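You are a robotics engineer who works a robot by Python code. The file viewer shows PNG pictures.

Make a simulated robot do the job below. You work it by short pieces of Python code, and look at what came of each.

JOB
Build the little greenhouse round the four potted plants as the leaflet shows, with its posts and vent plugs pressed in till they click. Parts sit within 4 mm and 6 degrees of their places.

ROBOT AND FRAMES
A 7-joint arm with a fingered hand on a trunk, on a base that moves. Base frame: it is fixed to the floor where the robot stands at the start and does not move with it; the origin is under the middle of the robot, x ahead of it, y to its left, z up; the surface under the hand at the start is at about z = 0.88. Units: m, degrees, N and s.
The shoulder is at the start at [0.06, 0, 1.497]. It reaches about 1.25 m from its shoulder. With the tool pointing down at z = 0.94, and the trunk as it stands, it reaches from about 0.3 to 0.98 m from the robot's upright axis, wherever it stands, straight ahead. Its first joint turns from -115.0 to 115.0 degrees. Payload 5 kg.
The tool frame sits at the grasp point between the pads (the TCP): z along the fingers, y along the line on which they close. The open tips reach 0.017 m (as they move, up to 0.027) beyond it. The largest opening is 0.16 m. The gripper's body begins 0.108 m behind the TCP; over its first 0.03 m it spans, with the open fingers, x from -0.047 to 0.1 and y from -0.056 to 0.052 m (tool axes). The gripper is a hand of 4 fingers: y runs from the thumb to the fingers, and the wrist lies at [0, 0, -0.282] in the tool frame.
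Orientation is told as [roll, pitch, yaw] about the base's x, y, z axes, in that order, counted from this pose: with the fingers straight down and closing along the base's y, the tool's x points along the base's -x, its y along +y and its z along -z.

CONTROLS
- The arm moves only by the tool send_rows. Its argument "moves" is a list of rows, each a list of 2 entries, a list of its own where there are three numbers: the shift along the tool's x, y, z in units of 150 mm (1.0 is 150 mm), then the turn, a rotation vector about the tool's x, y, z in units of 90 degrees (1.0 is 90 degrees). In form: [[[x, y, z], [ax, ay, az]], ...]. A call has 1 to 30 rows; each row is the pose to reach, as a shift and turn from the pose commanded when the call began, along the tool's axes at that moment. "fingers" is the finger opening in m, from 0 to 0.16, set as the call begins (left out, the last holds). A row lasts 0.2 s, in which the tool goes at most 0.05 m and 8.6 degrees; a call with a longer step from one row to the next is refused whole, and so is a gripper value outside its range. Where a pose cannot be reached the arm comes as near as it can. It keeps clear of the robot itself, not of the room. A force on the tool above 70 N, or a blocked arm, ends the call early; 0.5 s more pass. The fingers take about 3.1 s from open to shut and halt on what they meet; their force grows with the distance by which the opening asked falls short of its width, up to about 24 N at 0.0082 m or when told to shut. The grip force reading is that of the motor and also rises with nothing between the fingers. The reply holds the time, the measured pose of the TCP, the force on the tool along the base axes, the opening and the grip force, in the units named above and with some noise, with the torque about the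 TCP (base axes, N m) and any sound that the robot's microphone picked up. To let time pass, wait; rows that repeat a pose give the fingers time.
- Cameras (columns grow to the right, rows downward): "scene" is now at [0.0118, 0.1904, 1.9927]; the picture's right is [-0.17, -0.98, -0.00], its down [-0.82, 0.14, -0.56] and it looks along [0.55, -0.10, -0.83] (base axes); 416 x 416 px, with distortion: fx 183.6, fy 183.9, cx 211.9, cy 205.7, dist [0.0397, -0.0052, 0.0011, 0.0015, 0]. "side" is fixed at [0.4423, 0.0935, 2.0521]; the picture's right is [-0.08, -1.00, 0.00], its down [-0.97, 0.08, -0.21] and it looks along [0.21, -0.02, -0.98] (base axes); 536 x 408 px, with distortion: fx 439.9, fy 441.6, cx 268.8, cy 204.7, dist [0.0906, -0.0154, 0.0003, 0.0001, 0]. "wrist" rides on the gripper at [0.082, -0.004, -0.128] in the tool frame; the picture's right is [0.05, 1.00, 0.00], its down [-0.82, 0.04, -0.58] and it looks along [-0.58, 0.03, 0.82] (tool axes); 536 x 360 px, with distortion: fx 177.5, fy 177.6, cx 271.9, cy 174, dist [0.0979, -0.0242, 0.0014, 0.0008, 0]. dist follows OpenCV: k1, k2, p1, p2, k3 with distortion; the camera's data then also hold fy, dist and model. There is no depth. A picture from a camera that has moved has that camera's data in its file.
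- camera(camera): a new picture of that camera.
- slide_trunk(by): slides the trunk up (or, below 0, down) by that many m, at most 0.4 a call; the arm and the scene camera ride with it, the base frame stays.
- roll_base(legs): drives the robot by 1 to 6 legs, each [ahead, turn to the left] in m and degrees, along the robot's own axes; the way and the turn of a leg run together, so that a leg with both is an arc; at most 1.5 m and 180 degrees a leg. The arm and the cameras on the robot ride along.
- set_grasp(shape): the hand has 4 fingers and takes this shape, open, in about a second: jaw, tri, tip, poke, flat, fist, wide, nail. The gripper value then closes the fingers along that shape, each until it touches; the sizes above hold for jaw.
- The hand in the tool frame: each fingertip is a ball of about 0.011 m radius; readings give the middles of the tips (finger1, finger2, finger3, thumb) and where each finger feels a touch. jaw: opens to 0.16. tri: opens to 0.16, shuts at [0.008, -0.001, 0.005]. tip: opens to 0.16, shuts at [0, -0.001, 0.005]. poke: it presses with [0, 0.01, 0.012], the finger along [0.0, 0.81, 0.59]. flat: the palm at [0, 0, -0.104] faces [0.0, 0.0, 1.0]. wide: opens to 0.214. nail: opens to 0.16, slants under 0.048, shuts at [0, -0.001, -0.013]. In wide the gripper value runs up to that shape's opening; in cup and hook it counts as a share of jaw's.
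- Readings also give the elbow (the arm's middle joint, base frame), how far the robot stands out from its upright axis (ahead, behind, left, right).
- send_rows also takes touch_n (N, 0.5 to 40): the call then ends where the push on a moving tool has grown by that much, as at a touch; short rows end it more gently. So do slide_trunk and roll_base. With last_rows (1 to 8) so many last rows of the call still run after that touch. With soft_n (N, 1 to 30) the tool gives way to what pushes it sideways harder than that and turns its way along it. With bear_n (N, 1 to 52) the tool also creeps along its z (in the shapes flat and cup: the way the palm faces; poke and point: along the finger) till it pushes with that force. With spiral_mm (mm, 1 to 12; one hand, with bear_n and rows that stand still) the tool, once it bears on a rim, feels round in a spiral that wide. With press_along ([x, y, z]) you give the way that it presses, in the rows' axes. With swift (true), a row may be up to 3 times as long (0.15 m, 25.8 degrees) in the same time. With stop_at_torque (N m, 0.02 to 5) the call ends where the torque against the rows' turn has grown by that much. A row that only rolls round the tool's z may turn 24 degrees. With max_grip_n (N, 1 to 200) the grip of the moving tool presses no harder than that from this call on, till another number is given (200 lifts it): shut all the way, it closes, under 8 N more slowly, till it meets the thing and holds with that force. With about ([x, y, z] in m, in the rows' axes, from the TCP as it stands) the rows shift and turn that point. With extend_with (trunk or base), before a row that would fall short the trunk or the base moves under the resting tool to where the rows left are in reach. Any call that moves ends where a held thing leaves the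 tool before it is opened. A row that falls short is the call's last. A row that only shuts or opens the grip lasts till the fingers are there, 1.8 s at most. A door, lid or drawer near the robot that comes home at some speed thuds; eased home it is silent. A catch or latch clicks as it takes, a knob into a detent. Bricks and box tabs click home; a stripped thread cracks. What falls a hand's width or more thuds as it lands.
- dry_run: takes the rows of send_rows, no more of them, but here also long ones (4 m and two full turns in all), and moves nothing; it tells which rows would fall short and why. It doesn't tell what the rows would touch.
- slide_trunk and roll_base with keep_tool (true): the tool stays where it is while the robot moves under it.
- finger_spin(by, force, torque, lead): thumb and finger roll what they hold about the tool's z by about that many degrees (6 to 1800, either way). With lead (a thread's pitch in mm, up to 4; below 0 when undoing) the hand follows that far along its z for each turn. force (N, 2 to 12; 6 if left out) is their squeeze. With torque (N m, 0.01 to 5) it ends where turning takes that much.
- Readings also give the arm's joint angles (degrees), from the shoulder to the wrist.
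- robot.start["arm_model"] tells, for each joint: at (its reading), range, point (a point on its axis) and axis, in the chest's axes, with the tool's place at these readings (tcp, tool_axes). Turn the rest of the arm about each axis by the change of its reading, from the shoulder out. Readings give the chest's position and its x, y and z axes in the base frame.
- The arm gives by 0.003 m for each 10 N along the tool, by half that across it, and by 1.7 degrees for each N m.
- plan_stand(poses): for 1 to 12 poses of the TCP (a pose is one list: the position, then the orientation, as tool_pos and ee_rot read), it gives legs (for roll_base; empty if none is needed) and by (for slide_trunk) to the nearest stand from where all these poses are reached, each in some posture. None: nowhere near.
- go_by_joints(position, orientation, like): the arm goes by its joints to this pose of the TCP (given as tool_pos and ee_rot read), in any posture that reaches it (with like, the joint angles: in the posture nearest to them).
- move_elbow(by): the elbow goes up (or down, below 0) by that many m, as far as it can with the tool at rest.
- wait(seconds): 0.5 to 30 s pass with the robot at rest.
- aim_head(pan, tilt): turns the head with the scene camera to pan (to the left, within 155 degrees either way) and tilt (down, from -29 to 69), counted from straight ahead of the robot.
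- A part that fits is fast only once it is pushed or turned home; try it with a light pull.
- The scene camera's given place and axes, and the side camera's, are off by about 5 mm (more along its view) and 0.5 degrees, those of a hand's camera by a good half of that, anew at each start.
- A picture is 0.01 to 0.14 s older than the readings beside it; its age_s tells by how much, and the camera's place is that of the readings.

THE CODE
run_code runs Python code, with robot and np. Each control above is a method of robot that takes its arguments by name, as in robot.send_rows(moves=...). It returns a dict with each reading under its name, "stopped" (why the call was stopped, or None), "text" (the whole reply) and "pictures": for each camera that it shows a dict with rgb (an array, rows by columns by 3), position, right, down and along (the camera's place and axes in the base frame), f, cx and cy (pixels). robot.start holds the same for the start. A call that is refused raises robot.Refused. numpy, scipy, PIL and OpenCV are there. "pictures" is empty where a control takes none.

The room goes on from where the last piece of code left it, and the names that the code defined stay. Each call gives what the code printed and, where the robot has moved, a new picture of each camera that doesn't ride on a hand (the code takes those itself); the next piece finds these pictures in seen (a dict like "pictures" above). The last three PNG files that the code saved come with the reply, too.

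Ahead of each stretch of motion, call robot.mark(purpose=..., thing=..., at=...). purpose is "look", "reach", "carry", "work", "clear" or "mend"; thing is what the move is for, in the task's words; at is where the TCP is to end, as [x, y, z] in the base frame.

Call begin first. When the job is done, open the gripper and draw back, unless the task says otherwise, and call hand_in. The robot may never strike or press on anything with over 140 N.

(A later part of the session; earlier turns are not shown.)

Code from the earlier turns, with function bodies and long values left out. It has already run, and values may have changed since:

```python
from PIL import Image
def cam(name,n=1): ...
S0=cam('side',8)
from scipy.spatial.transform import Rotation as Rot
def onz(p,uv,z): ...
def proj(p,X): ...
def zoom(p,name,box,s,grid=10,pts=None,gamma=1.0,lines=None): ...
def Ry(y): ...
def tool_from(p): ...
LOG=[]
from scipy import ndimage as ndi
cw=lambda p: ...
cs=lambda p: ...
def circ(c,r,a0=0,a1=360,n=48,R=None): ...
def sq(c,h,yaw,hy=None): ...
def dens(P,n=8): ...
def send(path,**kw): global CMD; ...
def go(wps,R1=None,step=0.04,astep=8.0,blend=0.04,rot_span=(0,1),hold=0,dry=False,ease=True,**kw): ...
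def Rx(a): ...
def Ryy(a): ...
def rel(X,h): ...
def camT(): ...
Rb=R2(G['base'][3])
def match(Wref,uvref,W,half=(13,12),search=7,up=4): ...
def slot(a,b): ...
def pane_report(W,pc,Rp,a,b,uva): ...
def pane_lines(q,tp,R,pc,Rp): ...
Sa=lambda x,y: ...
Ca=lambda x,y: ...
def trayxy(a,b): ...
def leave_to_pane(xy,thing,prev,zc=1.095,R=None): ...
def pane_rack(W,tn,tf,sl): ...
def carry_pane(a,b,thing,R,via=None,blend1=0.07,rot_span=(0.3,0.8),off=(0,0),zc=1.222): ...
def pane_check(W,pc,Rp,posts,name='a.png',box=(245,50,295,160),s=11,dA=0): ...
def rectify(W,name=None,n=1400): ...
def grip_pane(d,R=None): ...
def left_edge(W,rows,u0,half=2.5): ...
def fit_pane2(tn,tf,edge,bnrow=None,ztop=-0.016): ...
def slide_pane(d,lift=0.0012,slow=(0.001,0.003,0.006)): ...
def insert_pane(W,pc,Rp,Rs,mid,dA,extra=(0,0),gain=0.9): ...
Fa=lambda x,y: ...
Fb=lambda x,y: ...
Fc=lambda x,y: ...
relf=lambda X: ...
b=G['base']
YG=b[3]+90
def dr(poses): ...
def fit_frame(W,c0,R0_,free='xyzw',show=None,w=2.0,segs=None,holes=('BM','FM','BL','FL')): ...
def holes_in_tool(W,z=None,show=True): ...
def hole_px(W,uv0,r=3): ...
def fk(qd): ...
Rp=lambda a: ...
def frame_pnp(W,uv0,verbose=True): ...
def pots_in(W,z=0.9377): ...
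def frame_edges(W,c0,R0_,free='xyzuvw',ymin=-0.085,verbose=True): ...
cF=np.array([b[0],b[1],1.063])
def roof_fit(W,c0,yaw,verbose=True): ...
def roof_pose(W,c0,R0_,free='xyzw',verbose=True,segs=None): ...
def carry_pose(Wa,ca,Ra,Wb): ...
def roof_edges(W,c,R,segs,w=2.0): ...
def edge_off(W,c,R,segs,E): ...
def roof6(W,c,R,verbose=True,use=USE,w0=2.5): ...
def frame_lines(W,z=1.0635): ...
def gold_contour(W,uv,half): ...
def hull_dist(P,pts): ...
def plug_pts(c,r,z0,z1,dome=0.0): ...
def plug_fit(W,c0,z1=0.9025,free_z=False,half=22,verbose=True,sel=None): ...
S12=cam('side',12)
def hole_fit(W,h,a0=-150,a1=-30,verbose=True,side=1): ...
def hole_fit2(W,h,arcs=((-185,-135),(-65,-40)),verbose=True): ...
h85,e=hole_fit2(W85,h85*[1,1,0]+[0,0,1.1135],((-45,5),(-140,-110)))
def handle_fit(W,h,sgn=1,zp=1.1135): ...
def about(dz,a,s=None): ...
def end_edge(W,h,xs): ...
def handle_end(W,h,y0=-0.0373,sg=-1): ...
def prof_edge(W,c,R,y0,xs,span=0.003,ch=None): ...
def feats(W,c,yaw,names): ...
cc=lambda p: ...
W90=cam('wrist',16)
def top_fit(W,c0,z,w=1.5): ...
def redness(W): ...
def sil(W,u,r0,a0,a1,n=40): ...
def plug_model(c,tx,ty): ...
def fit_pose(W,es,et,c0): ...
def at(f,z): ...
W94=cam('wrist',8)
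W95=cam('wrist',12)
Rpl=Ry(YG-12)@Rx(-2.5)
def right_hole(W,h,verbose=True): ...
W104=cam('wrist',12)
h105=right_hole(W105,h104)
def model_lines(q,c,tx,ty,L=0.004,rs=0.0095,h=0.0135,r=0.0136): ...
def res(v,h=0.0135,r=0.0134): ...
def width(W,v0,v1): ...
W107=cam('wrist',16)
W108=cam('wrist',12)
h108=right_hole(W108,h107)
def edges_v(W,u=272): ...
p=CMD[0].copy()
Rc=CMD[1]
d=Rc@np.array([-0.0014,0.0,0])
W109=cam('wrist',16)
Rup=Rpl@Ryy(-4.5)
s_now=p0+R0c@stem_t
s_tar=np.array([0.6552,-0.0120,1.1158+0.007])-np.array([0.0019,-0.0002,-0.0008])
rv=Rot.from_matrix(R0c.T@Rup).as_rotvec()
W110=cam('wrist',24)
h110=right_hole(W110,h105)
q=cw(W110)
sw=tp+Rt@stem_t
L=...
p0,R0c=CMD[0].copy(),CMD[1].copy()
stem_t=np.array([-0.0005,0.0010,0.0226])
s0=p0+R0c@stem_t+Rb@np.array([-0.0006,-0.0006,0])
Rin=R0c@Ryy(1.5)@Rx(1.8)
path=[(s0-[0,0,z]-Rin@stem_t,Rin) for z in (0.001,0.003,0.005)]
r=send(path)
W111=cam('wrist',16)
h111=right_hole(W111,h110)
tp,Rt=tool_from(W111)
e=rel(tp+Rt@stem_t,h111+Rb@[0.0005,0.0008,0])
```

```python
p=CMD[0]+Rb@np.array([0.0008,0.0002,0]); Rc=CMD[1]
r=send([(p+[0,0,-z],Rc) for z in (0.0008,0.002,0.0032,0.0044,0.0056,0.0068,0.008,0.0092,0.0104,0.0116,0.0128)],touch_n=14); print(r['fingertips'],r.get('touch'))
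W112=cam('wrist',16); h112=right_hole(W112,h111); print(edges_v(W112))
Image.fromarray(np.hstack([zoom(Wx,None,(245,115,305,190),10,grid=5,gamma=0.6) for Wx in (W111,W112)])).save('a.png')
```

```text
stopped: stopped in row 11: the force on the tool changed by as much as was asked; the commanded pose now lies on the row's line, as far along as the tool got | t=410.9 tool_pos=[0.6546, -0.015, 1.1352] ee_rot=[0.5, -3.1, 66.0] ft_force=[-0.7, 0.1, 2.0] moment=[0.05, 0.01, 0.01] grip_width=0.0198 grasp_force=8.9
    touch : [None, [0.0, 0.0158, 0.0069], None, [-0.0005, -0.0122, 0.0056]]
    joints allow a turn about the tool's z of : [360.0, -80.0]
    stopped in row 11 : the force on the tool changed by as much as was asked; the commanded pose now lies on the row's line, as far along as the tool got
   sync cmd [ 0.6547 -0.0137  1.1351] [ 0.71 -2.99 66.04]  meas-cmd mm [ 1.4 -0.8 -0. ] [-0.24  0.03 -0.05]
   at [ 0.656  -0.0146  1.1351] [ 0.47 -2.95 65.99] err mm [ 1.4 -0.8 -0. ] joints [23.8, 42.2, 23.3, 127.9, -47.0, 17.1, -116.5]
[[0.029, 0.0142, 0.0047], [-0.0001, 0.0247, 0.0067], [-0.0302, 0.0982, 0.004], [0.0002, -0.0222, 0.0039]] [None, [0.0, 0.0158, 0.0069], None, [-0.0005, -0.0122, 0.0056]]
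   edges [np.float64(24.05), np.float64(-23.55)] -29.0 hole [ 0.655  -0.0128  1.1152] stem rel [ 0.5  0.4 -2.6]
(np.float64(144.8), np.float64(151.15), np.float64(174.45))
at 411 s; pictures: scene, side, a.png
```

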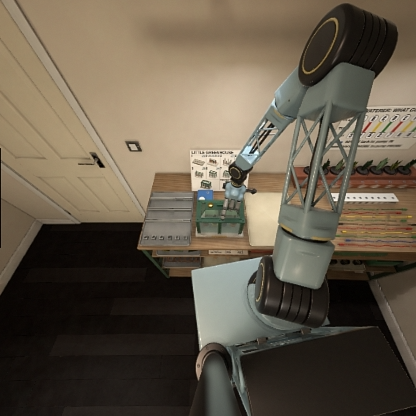

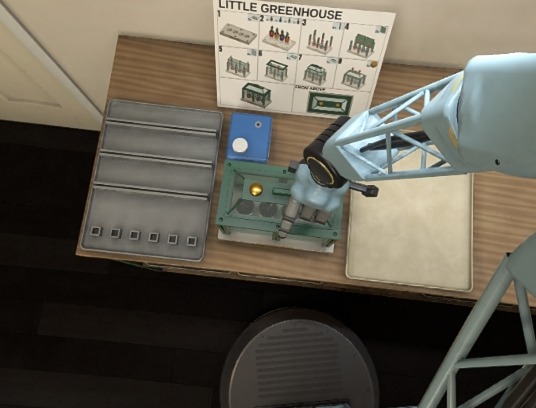

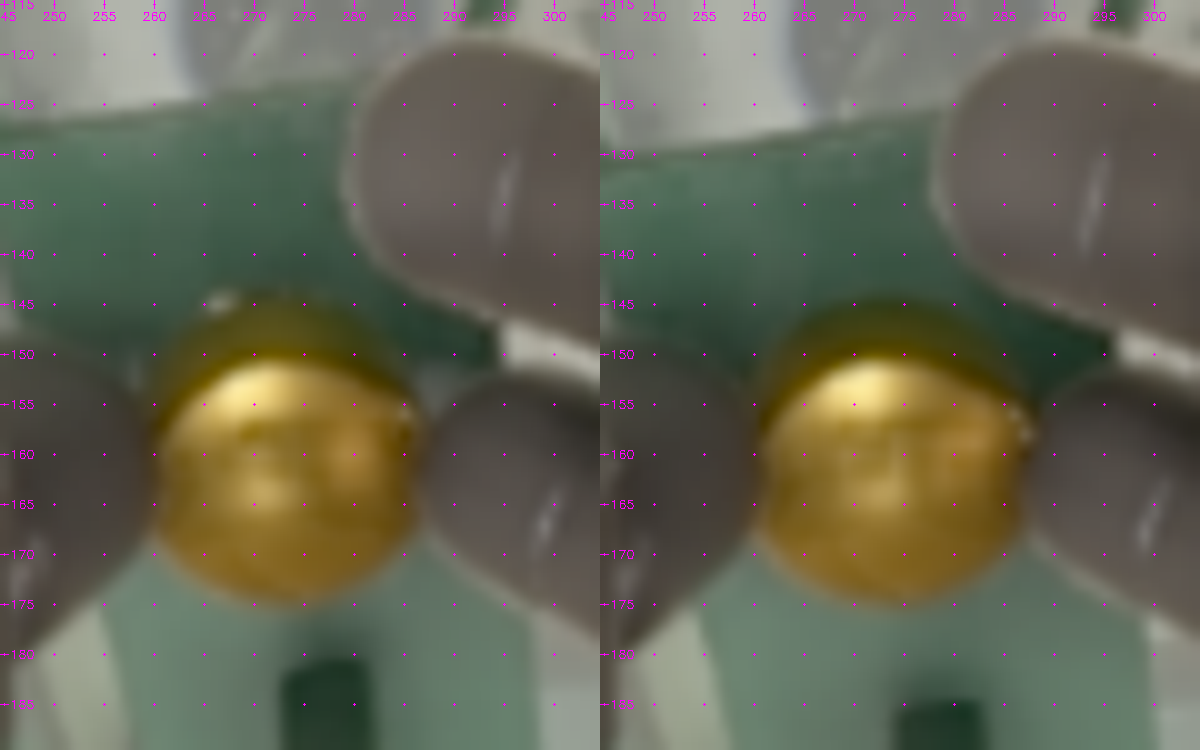

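```python
print(r['text'])
for i,L in enumerate(LOG):
    if L.get('heard'):
        print(LOG[i-1]['t'],LOG[i-1]['tool_pos'][2],LOG[i-1]['ft_force'][2],'->',L['t'],L['tool_pos'][2],L['ft_force'][2],L['heard'],(L['stopped'] or '')[:40])
def top_height(W,hole):
    a,t,f=edges_v(W,273); q=cw(W); o=np.array(q['position'])
    out=[]
    for z in (1.128,1.130,1.132):
        X=onz(q,[[273,t],[273,f]],z); out.append(rel(X.mean(0),hole)[1])
    return (a,t,f),out
for nm,Wx in (('W94',W94),('W95',W95),('W90',W90)):
    hh=np.r_[h85[:2],1.1155]; ee=[e[0] for e in end_edge(Wx,hh,(-0.016,-0.018,-0.02,0.018))]; hh=hh+Rb@[0,(np.median(ee)-29.0)*1e-3,0]
    print(nm,ee,top_height(Wx,hh))
for nm,Wx in (('W104',W104),('W111',W111),('W112',W112)):
    hh=right_hole(Wx,np.r_[h112[:2],1.1155],False); print(nm,top_height(Wx,hh))
```

```text
t: 410.9
tool_pos: [0.6546, -0.015, 1.1352]
ee_rot: [0.5, -3.1, 66.0]
ft_force: [-0.7, 0.1, 2.0]
moment: [0.05, 0.01, 0.01]
grip_width: 0.0198
grasp_force: 8.9
shape: tri
fingertips: [[0.029, 0.0142, 0.0047], [-0.0001, 0.0247, 0.0067], [-0.0302, 0.0982, 0.004], [0.0002, -0.0222, 0.0039]]
touch: [-, [0.0, 0.0158, 0.0069], -, [-0.0005, -0.0122, 0.0056]]
joint angles: [23.8, 42.2, 23.3, 127.9, -47.0, 17.1, -116.5]
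elbow: [0.5005, -0.1336, 1.8411]
joints allow a turn about the tool's z of: [360.0, -80.0]
trunk travel left (down, up): [-0.854, 0.136]
robot x, y, heading: [0.0982, 0.0, 0.1]
stands out: [0.633, 0.31, 0.35, 0.35]
chest position: [0.0973, -0.0001, 1.4991]
chest axes: [[1.0, 0.0017, 0.0001], [-0.0017, 1.0, 0.0], [-0.0001, 0.0, 1.0]]
head pan, tilt: [-9.9, 56.3]
stopped in row 11: the force on the tool changed by as much as was asked; the commanded pose now lies on the row's line, as far along as the tool got
65.0 1.0586 -0.2 -> 68.2 1.0361 1.0 snap stopped in row 12: the force on the tool
80.8 1.0582 -0.8 -> 83.2 1.0339 5.8 snap 
96.3 1.0532 -0.1 -> 98.4 1.032 1.5 snap 
113.1 1.0373 2.8 -> 113.8 1.0351 2.1 snap 
125.8 1.059 -0.3 -> 128.6 1.0354 0.5 snap stopped in row 10: the force on the tool
141.1 1.0586 -1.0 -> 143.4 1.0371 0.6 snap stopped in row 8: the force on the tool 
369.4 1.1616 0.3 -> 372.0 1.15 7.7 snap 
W94 [np.float64(26.2), np.float64(25.9), np.float64(25.9), np.float64(25.7)] ((np.float64(142.3), np.float64(148.25), np.float64(173.6)), [np.float64(1.3), np.float64(0.1), np.float64(-1.1)])
W95 [np.float64(26.7), np.float64(24.0), np.float64(25.9), np.float64(26.2)] ((np.float64(142.6), np.float64(148.45), np.float64(173.8)), [np.float64(1.6), np.float64(0.3), np.float64(-0.9)])
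W90 [np.float64(26.8), np.float64(26.9), np.float64(27.2), np.float64(27.0)] ((np.float64(144.5), np.float64(150.25), np.float64(177.35)), [np.float64(3.8), np.float64(2.6), np.float64(1.3)])
W104 ((np.float64(145.0), np.float64(151.8), np.float64(176.4)), [np.float64(1.9), np.float64(0.7), np.float64(-0.6)])
W111 ((np.float64(144.05), np.float64(151.25), np.float64(174.7)), [np.float64(5.8), np.float64(4.4), np.float64(3.0)])
W112 ((np.float64(144.8), np.float64(151.15), np.float64(174.7)), [np.float64(1.3), np.float64(-0.1), np.float64(-1.5)])
at 411 s; pictures: none, as the robot has not moved
```

```python
p0,R0c=CMD[0].copy(),CMD[1].copy(); piv=stem_t-np.array([0,0,0.003]); s0=p0+R0c@piv
path=[]
for z,a in ((0.0003,1.0),(0.0012,2.2),(0.0024,2.4),(0.0036,2.4),(0.0048,2.4),(0.006,2.4),(0.007,2.4),(0.0078,2.4),(0.0079,2.4)):
    R_=R0c@Rx(a); path.append((s0-[0,0,z]-R_@piv,R_))
r=send(path,touch_n=24); print(r['fingertips'],r.get('touch'))
W113=cam('wrist',16); hh=right_hole(W113,np.r_[h112[:2],1.1155]); print(top_height(W113,hh))
Image.fromarray(np.hstack([zoom(Wx,None,(245,115,305,190),10,grid=5,gamma=0.6) for Wx in (W112,W113)])).save('a.png')
```

```text
stopped: None | t=412.8 tool_pos=[0.6532, -0.0128, 1.1342] ee_rot=[-1.4, -3.0, 66.0] ft_force=[-0.9, -0.2, 20.7] moment=[0.01, 0.25, -0.03] grip_width=0.0224 grasp_force=9.6
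    touch : [None, [0.0052, 0.0199, 0.0141], None, [0.0015, -0.0161, 0.008]]
    joints allow a turn about the tool's z of : [360.0, -80.0]
    heard : snap
   at [ 0.6562 -0.0129  1.1338] [-1.52 -3.07 65.97] err mm [2.3 0.5 6.6] joints [19.8, 41.2, 19.2, 129.1, -49.2, 13.5, -113.1]
[[0.029, 0.0142, 0.0047], [0.0011, 0.0233, 0.0052], [-0.0302, 0.0982, 0.004], [0.0002, -0.0222, 0.0039]] [None, [0.0052, 0.0199, 0.0141], None, [0.0015, -0.0161, 0.008]]
   edges [np.float64(24.0), np.float64(-23.45)] -29.0 hole [ 0.6558 -0.0116  1.1155] stem rel [ 0.7  0.6 -4.3]
((np.float64(145.1), np.float64(151.6), np.float64(175.3)), [np.float64(1.2), np.float64(-0.2), np.float64(-1.5)])
at 413 s; pictures: scene, side, a.png
```

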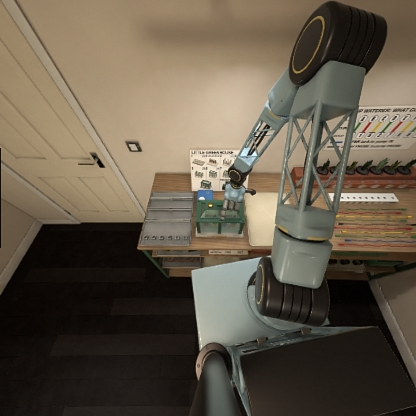

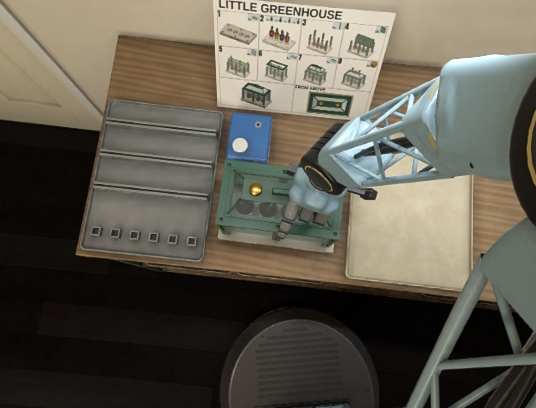

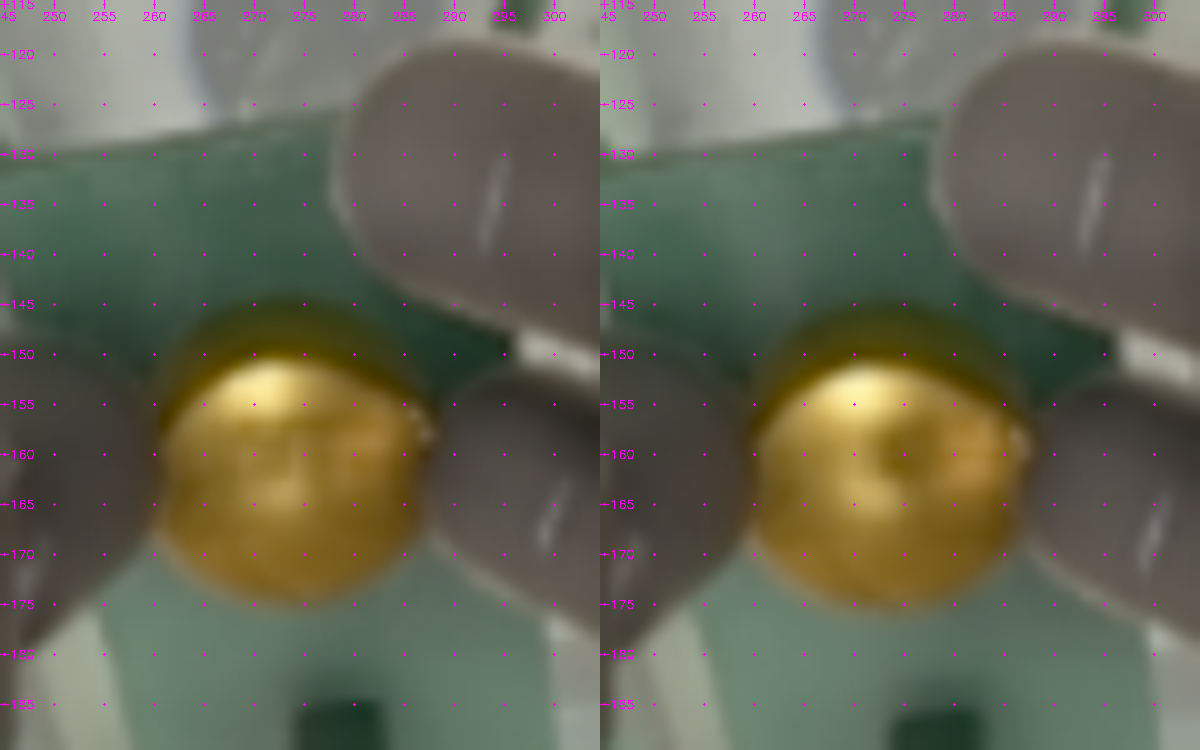

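```python
p=CMD[0].copy(); Rc=CMD[1]
def atz(z): return (np.r_[p[:2],z],Rc)
r=send([atz(z) for z in (1.131,1.134,1.136,1.1375,1.1378)]); print(r['fingertips'],r.get('touch'))
W114=cam('wrist',16)
for nm,uv,h in (('plug',(273,153),(9,7)),('plate end',(256,129),(8,4)),('handle',(279,186),(8,5)),('plate corner',(243,130),(5,5))):
    m=match(W113,uv,W114,half=h,search=4,up=8); print(nm,(m[0]-uv).round(2),round(float(m[1]),2))
print(edges_v(W114,273),edges_v(W113,273))
S18=cam('side',8)
Image.fromarray(np.hstack([zoom(Wx,None,(235,110,305,195),9,grid=5,gamma=0.6) for Wx in (W113,W114)])).save('a.png')
r=send([atz(z) for z in (1.1365,1.135,1.134)]); print(r['fingertips'],r.get('touch'))
```

```text
stopped: None | t=414.1 tool_pos=[0.6545, -0.0127, 1.1377] ee_rot=[-1.7, -3.0, 66.1] ft_force=[0.0, 0.0, -1.5] moment=[0.01, 0.0, 0.01] grip_width=0.021 grasp_force=9.3
    touch : [None, [0.0008, 0.0157, 0.008], None, [-0.0001, -0.0119, 0.0067]]
    joints allow a turn about the tool's z of : [360.0, -80.0]
   at [ 0.6567 -0.0141  1.1368] [-1.54 -3.03 65.96] err mm [ 2.8 -0.7 -1. ] joints [20.1, 40.7, 19.5, 129.4, -49.2, 13.5, -113.2]
[[0.029, 0.0142, 0.0047], [0.0, 0.0237, 0.0072], [-0.0302, 0.0982, 0.004], [0.0002, -0.0222, 0.0039]] [None, [0.0008, 0.0157, 0.008], None, [-0.0001, -0.0119, 0.0067]]
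plug [ 0.75 -0.62] 0.99
plate end [ 0.62 -0.62] 0.98
handle [ 0.62 -1.  ] 1.0
plate corner [ 0.88 -0.88] 0.99
(np.float64(144.75), np.float64(151.1), np.float64(174.25)) (np.float64(145.1), np.float64(151.6), np.float64(175.3))
stopped: None | t=414.9 tool_pos=[0.6536, -0.0131, 1.1369] ee_rot=[-1.7, -3.0, 66.1] ft_force=[-0.9, 0.1, 5.6] moment=[0.0, 0.09, 0.0] grip_width=0.0201 grasp_force=9.1
    touch : [None, [0.002, 0.0168, 0.0109], None, [-0.0001, -0.0127, 0.0067]]
    joints allow a turn about the tool's z of : [360.0, -80.0]
   at [ 0.6552 -0.0138  1.1357] [-1.66 -3.1  66.04] err mm [ 1.3 -0.4  1.7] joints [19.8, 40.8, 19.2, 129.5, -49.4, 13.2, -112.9]
[[0.029, 0.0142, 0.0047], [-0.0003, 0.0235, 0.0064], [-0.0302, 0.0982, 0.004], [0.0002, -0.0222, 0.0039]] [None, [0.002, 0.0168, 0.0109], None, [-0.0001, -0.0127, 0.0067]]
at 415 s; pictures: scene, side, a.png
```

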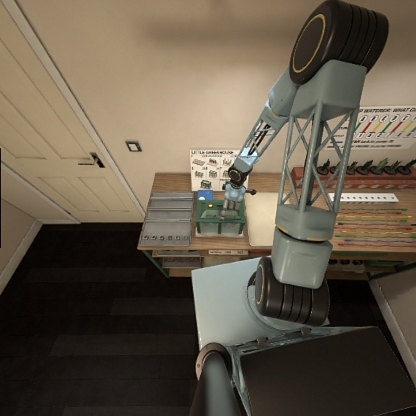

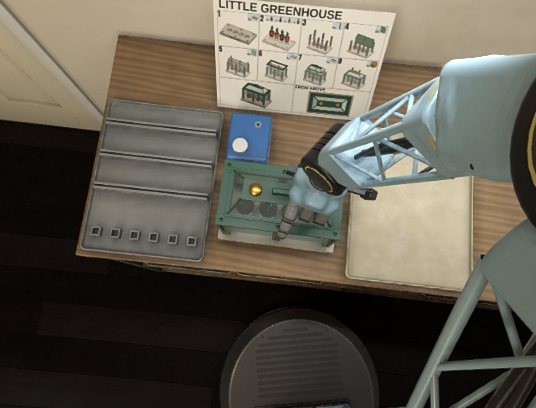

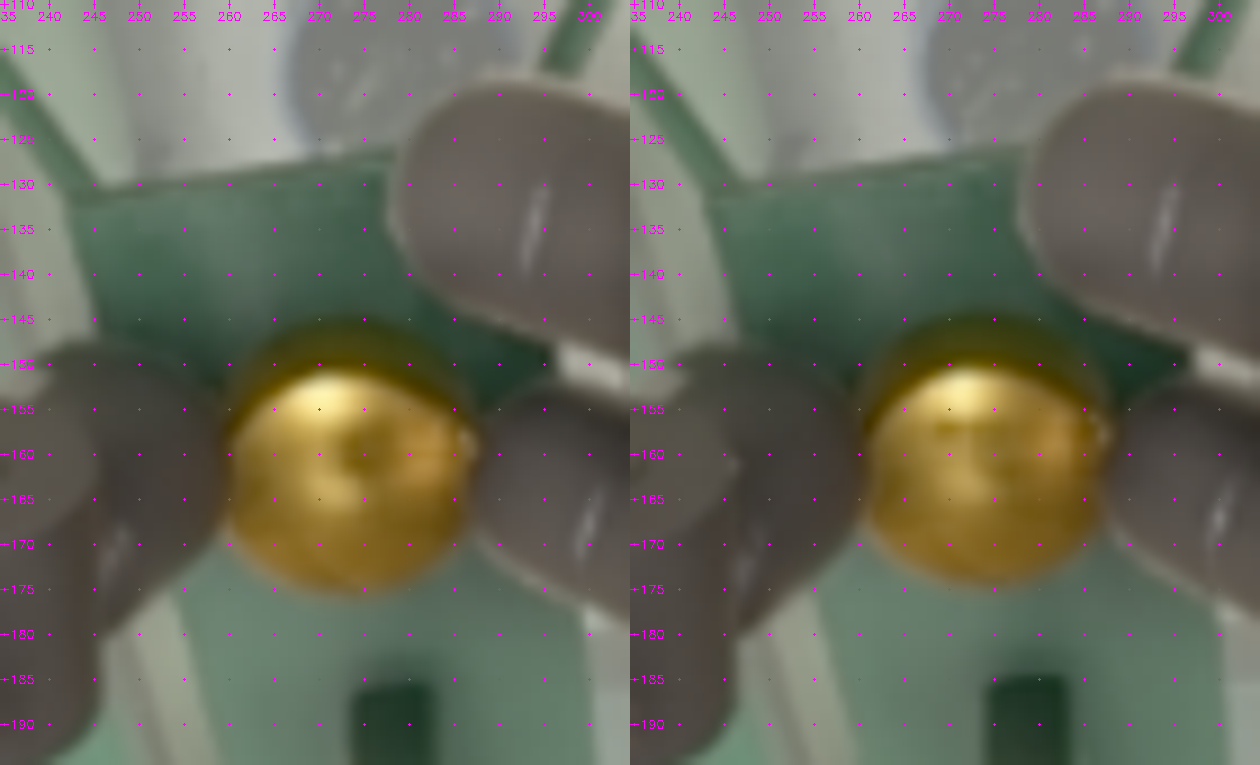

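```python
p=CMD[0].copy(); Rc=CMD[1]
robot.mark(purpose='clear',thing='vent plug',at=[0.60,-0.33,1.17])
r=send([(p+[0,0,z],Rc) for z in (0.0012,0.0018,0.0022,0.003)],fingers=0.05); print(r.get('touch'))
if not r.get('touch'):
    r=go([[p[0],p[1],1.185],[0.60,-0.33,1.17]],Ry(YG),step=0.036,blend=0.03,rot_span=(0.15,1),fingers=0.06)
    W115=cam('wrist',16); S19=cam('side',24); C9=cam('scene',24); qs=cs(S19)
    L=[proj(qs,sq(cF,0.077,b[3],0.142)),proj(qs,sq(cF+[0,0,0.0515],0.02425,b[3],0.0865))]+[proj(qs,circ(cF+[0,0,0.065]+Rb@[0,s*0.0573,0],0.0136)) for s in (1,-1)]
    zoom(S19,'a.png',(205,145,365,260),8,grid=0,lines=L)
    zoom(W115,'b.png',(170,150,350,285),7,grid=0,gamma=0.8)
    zoom(C9,'c.png',(180,140,265,245),11,grid=0,gamma=0.8)
    for uv in ((322,188),(334,182.5),(330,227),(233,170),(227,213.5),(219,238),(333,252),(221,219.5),(340,178.5)):
        print(uv,match(S12,uv,S19,half=(3,3),search=2,up=8))
```

```text
stopped: None | t=416.2 tool_pos=[0.6538, -0.0131, 1.1368] ee_rot=[-1.7, -3.0, 66.1] ft_force=[-0.2, 0.7, 0.1] moment=[0.01, 0.02, 0.01] grip_width=0.0499 grasp_force=0.0
    joints allow a turn about the tool's z of : [360.0, -80.0]
   at [ 0.6554 -0.0138  1.1355] [-1.68 -3.11 66.05] err mm [ 1.4 -0.4 -1.5] joints [19.8, 40.8, 19.1, 129.5, -49.4, 13.2, -112.9]
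None
stopped: None | t=419.3 tool_pos=[0.6011, -0.3275, 1.171] ee_rot=[-0.2, -0.2, 78.0] ft_force=[0.0, 0.7, -0.9] moment=[-0.01, -0.01, -0.02] grip_width=0.0588 grasp_force=0.2
    joints allow a turn about the tool's z of : [360.0, -30.0]
   at [ 0.602  -0.3276  1.17  ] [-0.08 -0.23 77.89] err mm [2.  2.4 0. ] joints [65.3, 44.1, 34.6, 120.5, -49.9, 30.8, -161.2]
(322, 188) (array([322.125, 188.25 ]), np.float32(0.9852874))
(334, 182.5) (array([334.  , 182.75]), np.float32(0.9408793))
(330, 227) (array([330.25, 227.25]), np.float32(0.89049447))
(233, 170) (array([233.25, 170.  ]), np.float32(0.9696473))
(227, 213.5) (array([227.25, 213.5 ]), np.float32(0.9762733))
(219, 238) (array([219., 238.]), np.float32(0.9998682))
(333, 252) (array([333., 252.]), np.float32(0.99880666))
(221, 219.5) (array([221. , 219.5]), np.float32(0.99839765))
(340, 178.5) (array([340. , 178.5]), np.float32(0.9966466))
at 419 s; pictures: scene, side, a.png, b.png, c.png
```

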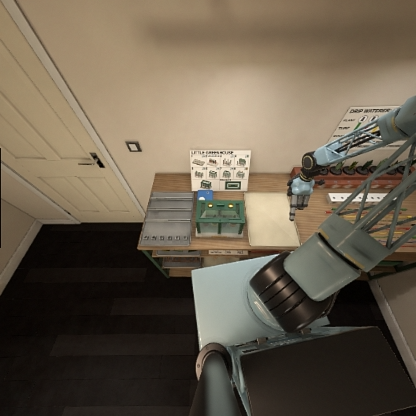

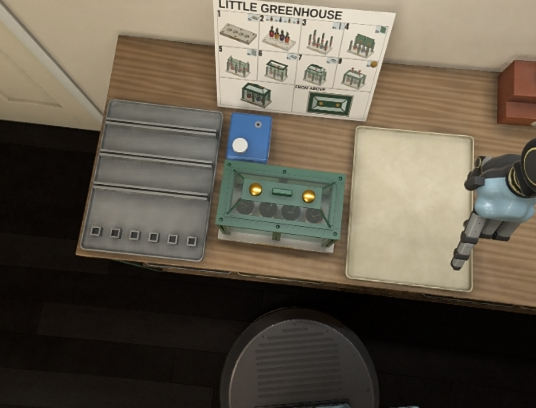

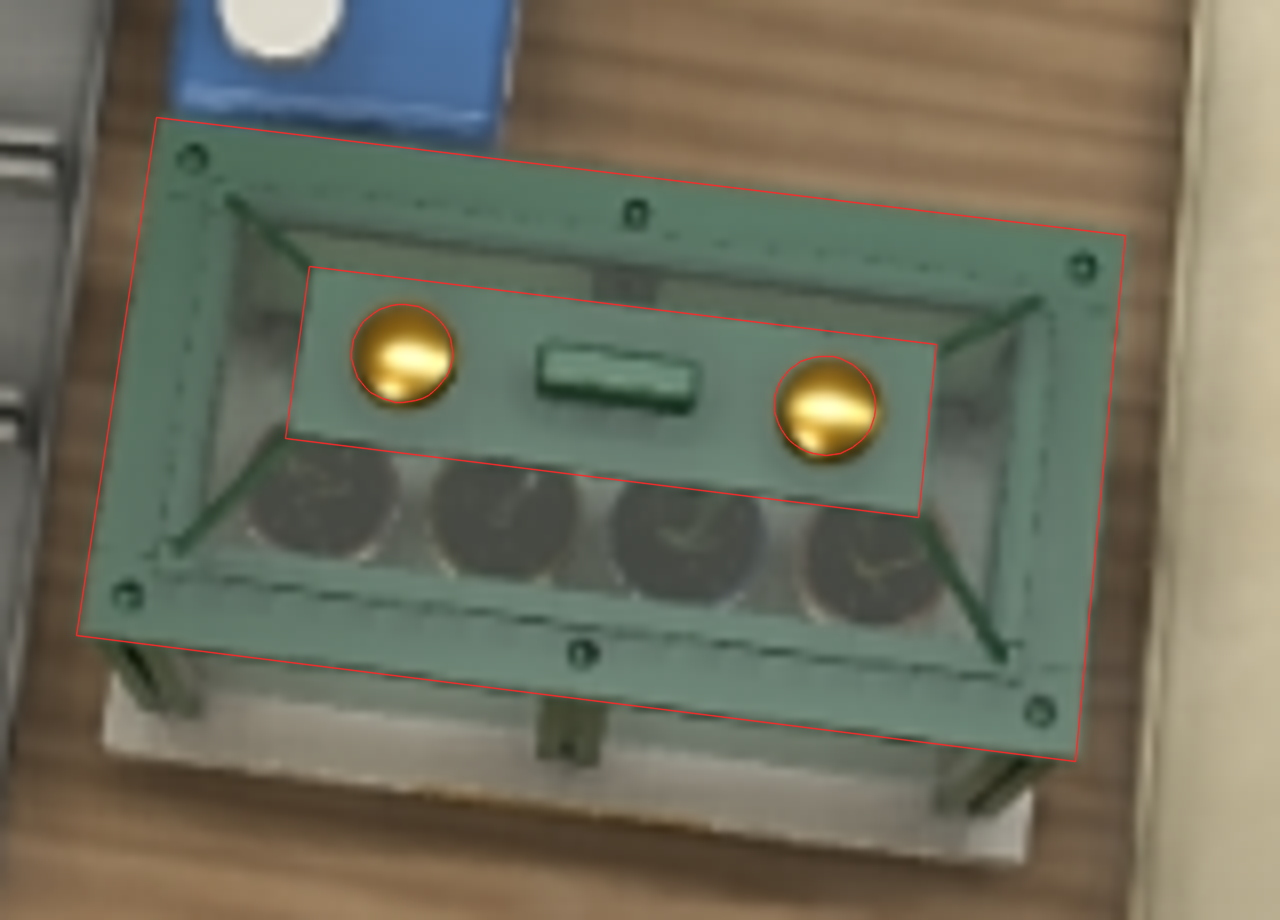

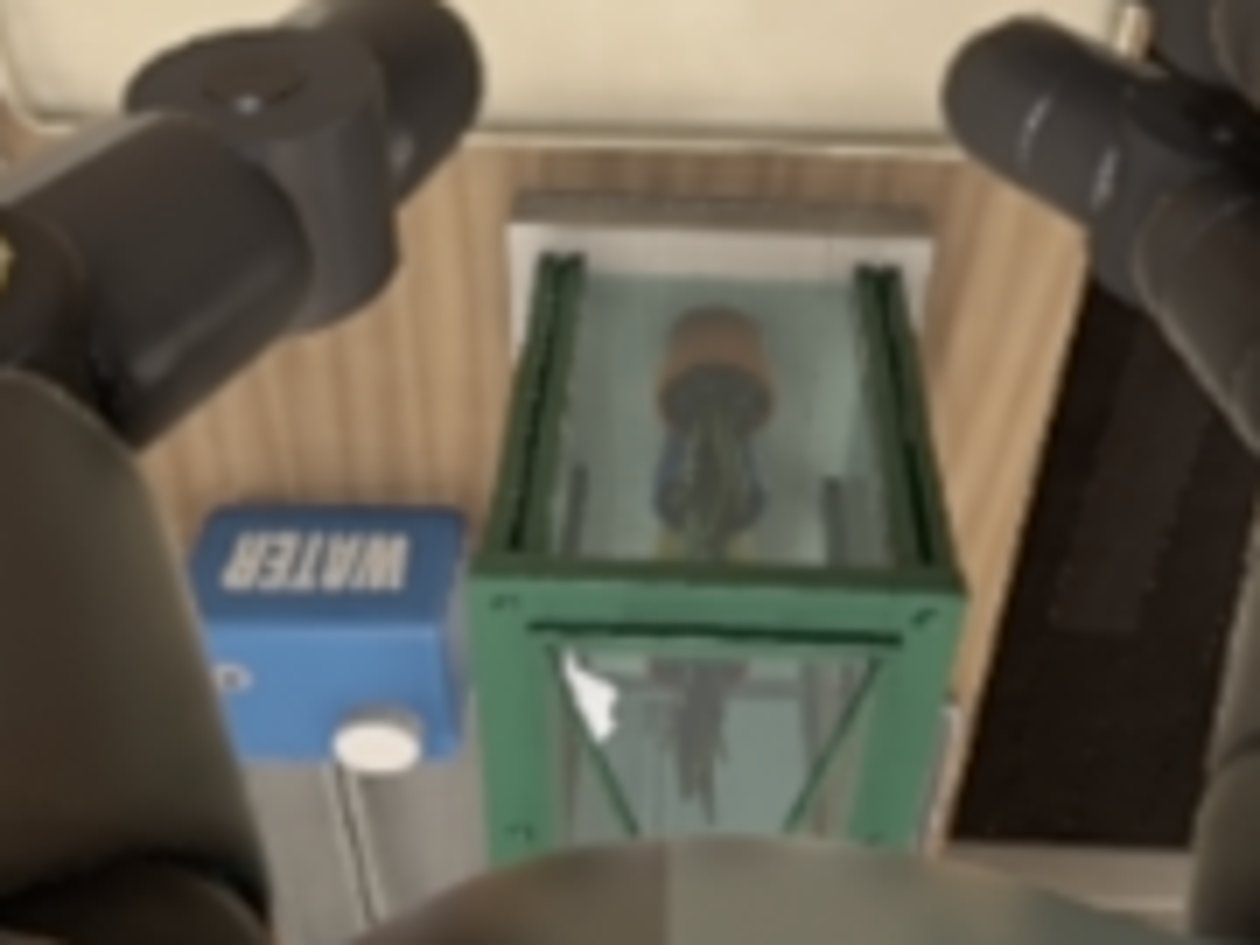

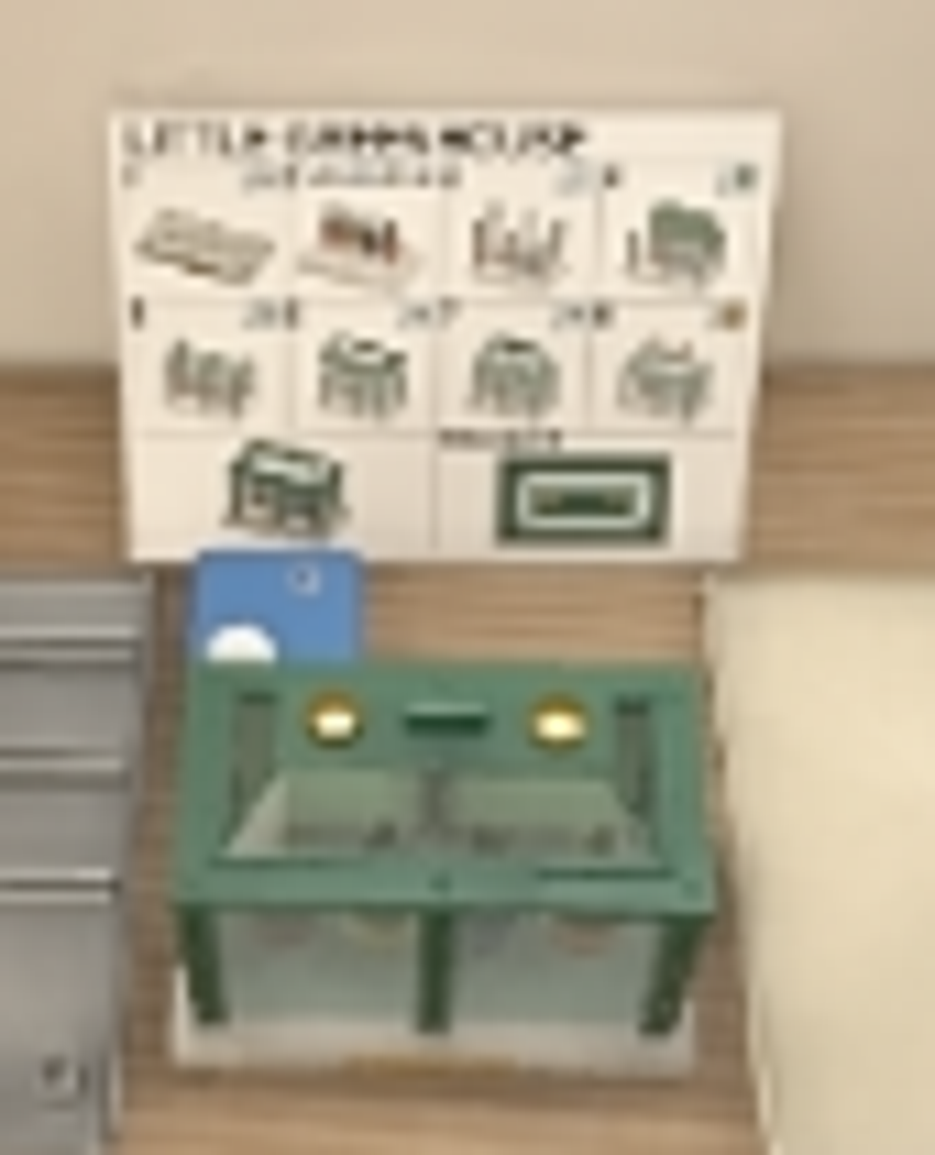

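```python
q=cw(W115); g=W115['rgb']
# profile across the right end of frame and roof rim
vs=np.arange(226,248,0.25); prof=np.array([ndi.map_coordinates(g[...,1],[vs,0*vs+u],order=3) for u in (268,272,276)]).mean(0)
print(list(zip(vs[::2],prof[::2].round())))
for nm,y,z in (('frame bottom edge',-0.142,1.0545),('frame top edge',-0.142,1.0635),('rim bottom',-0.124,1.0635),('rim top',-0.124,1.0700)):
    print(nm,proj(q,np.array([b[0],b[1],z])+Rb@[0,y,0]).round(1))
d=np.abs(S19['rgb']/S19['rgb'].mean()-np.asarray(S0['rgb'],float)/np.asarray(S0['rgb'],float).mean()).mean(2)
for nm,uv,h in (('water box',(250,138),(22,24)),('leaflet',(300,70),(40,30)),('left tray',(100,250),(14,10)),('right tray',(360,131),(10,8)),('planter',(508,100),(14,20)),('base corner',(219,238),(3,3))):
    m=match(S0,uv,S19,half=h,search=4,up=4); print(nm,(m[0]-uv).round(2),round(float(m[1]),2))
Image.fromarray(np.hstack([np.asarray(S0['rgb']).astype(np.uint8),S19['rgb'].astype(np.uint8)])).resize((1608,612),Image.LANCZOS).save('a.png')
```

```text
[(np.float64(226.0), np.float64(70.0)), (np.float64(226.5), np.float64(72.0)), (np.float64(227.0), np.float64(73.0)), (np.float64(227.5), np.float64(73.0)), (np.float64(228.0), np.float64(73.0)), (np.float64(228.5), np.float64(72.0)), (np.float64(229.0), np.float64(69.0)), (np.float64(229.5), np.float64(63.0)), (np.float64(230.0), np.float64(56.0)), (np.float64(230.5), np.float64(52.0)), (np.float64(231.0), np.float64(50.0)), (np.float64(231.5), np.float64(50.0)), (np.float64(232.0), np.float64(52.0)), (np.float64(232.5), np.float64(57.0)), (np.float64(233.0), np.float64(68.0)), (np.float64(233.5), np.float64(84.0)), (np.float64(234.0), np.float64(96.0)), (np.float64(234.5), np.float64(100.0)), (np.float64(235.0), np.float64(98.0)), (np.float64(235.5), np.float64(95.0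)), (np.float64(236.0), np.float64(93.0)), (np.float64(236.5), np.float64(93.0)), (np.float64(237.0), np.float64(92.0)), (np.float64(237.5), np.float64(92.0)), (np.float64(238.0), np.float64(87.0)), (np.float64(238.5), np.float64(73.0)), (np.float64(239.0), np.float64(55.0)), (np.float64(239.5), np.float64(42.0)), (np.float64(240.0), np.float64(42.0)), (np.float64(240.5), np.float64(60.0)), (np.float64(241.0), np.float64(81.0)), (np.float64(241.5), np.float64(92.0)), (np.float64(242.0), np.float64(97.0)), (np.float64(242.5), np.float64(100.0)), (np.float64(243.0), np.float64(99.0)), (np.float64(243.5), np.float64(94.0)), (np.float64(244.0), np.float64(87.0)), (np.float64(244.5), np.float64(83.0)), (np.float64(245.0), np.float64(82.0)), (np.float64(245.5), np.float64(82.0)), (np.float64(246.0), np.float64(82.0)), (np.float64(246.5), np.float64(82.0)), (np.float64(247.0), np.float64(82.0)), (np.float64(247.5), np.float64(81.0))]
frame bottom edge [273.2 229.3]
frame top edge [273.2 232.9]
rim bottom [272.8 238.2]
rim top [272.8 240.9]
water box [ 0.   -0.25] 0.96
leaflet [0. 0.] 0.99
left tray [0. 0.] 0.96
right tray [0. 0.] 0.86
planter [0. 0.] 1.0
base corner [0.   0.25] 0.99
at 419 s; pictures: a.png
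```

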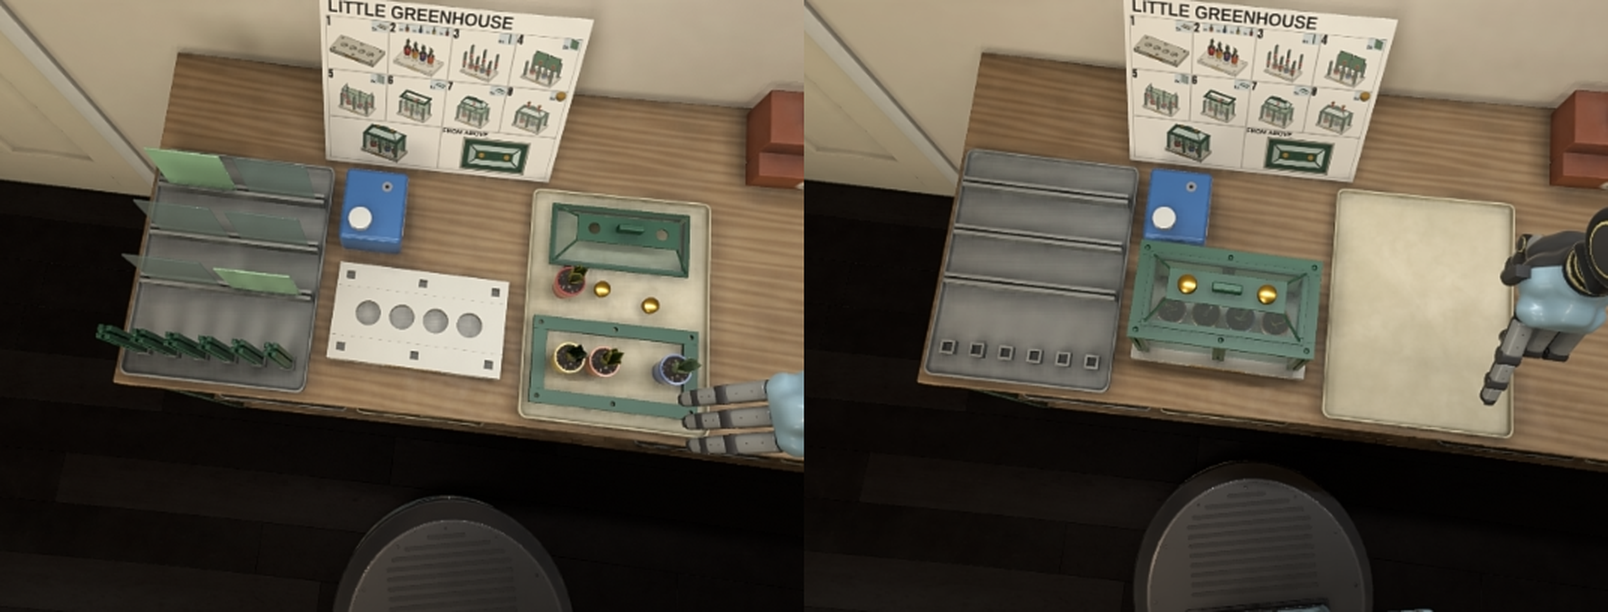

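Request:
hand_in()

```text
Handed in.
```

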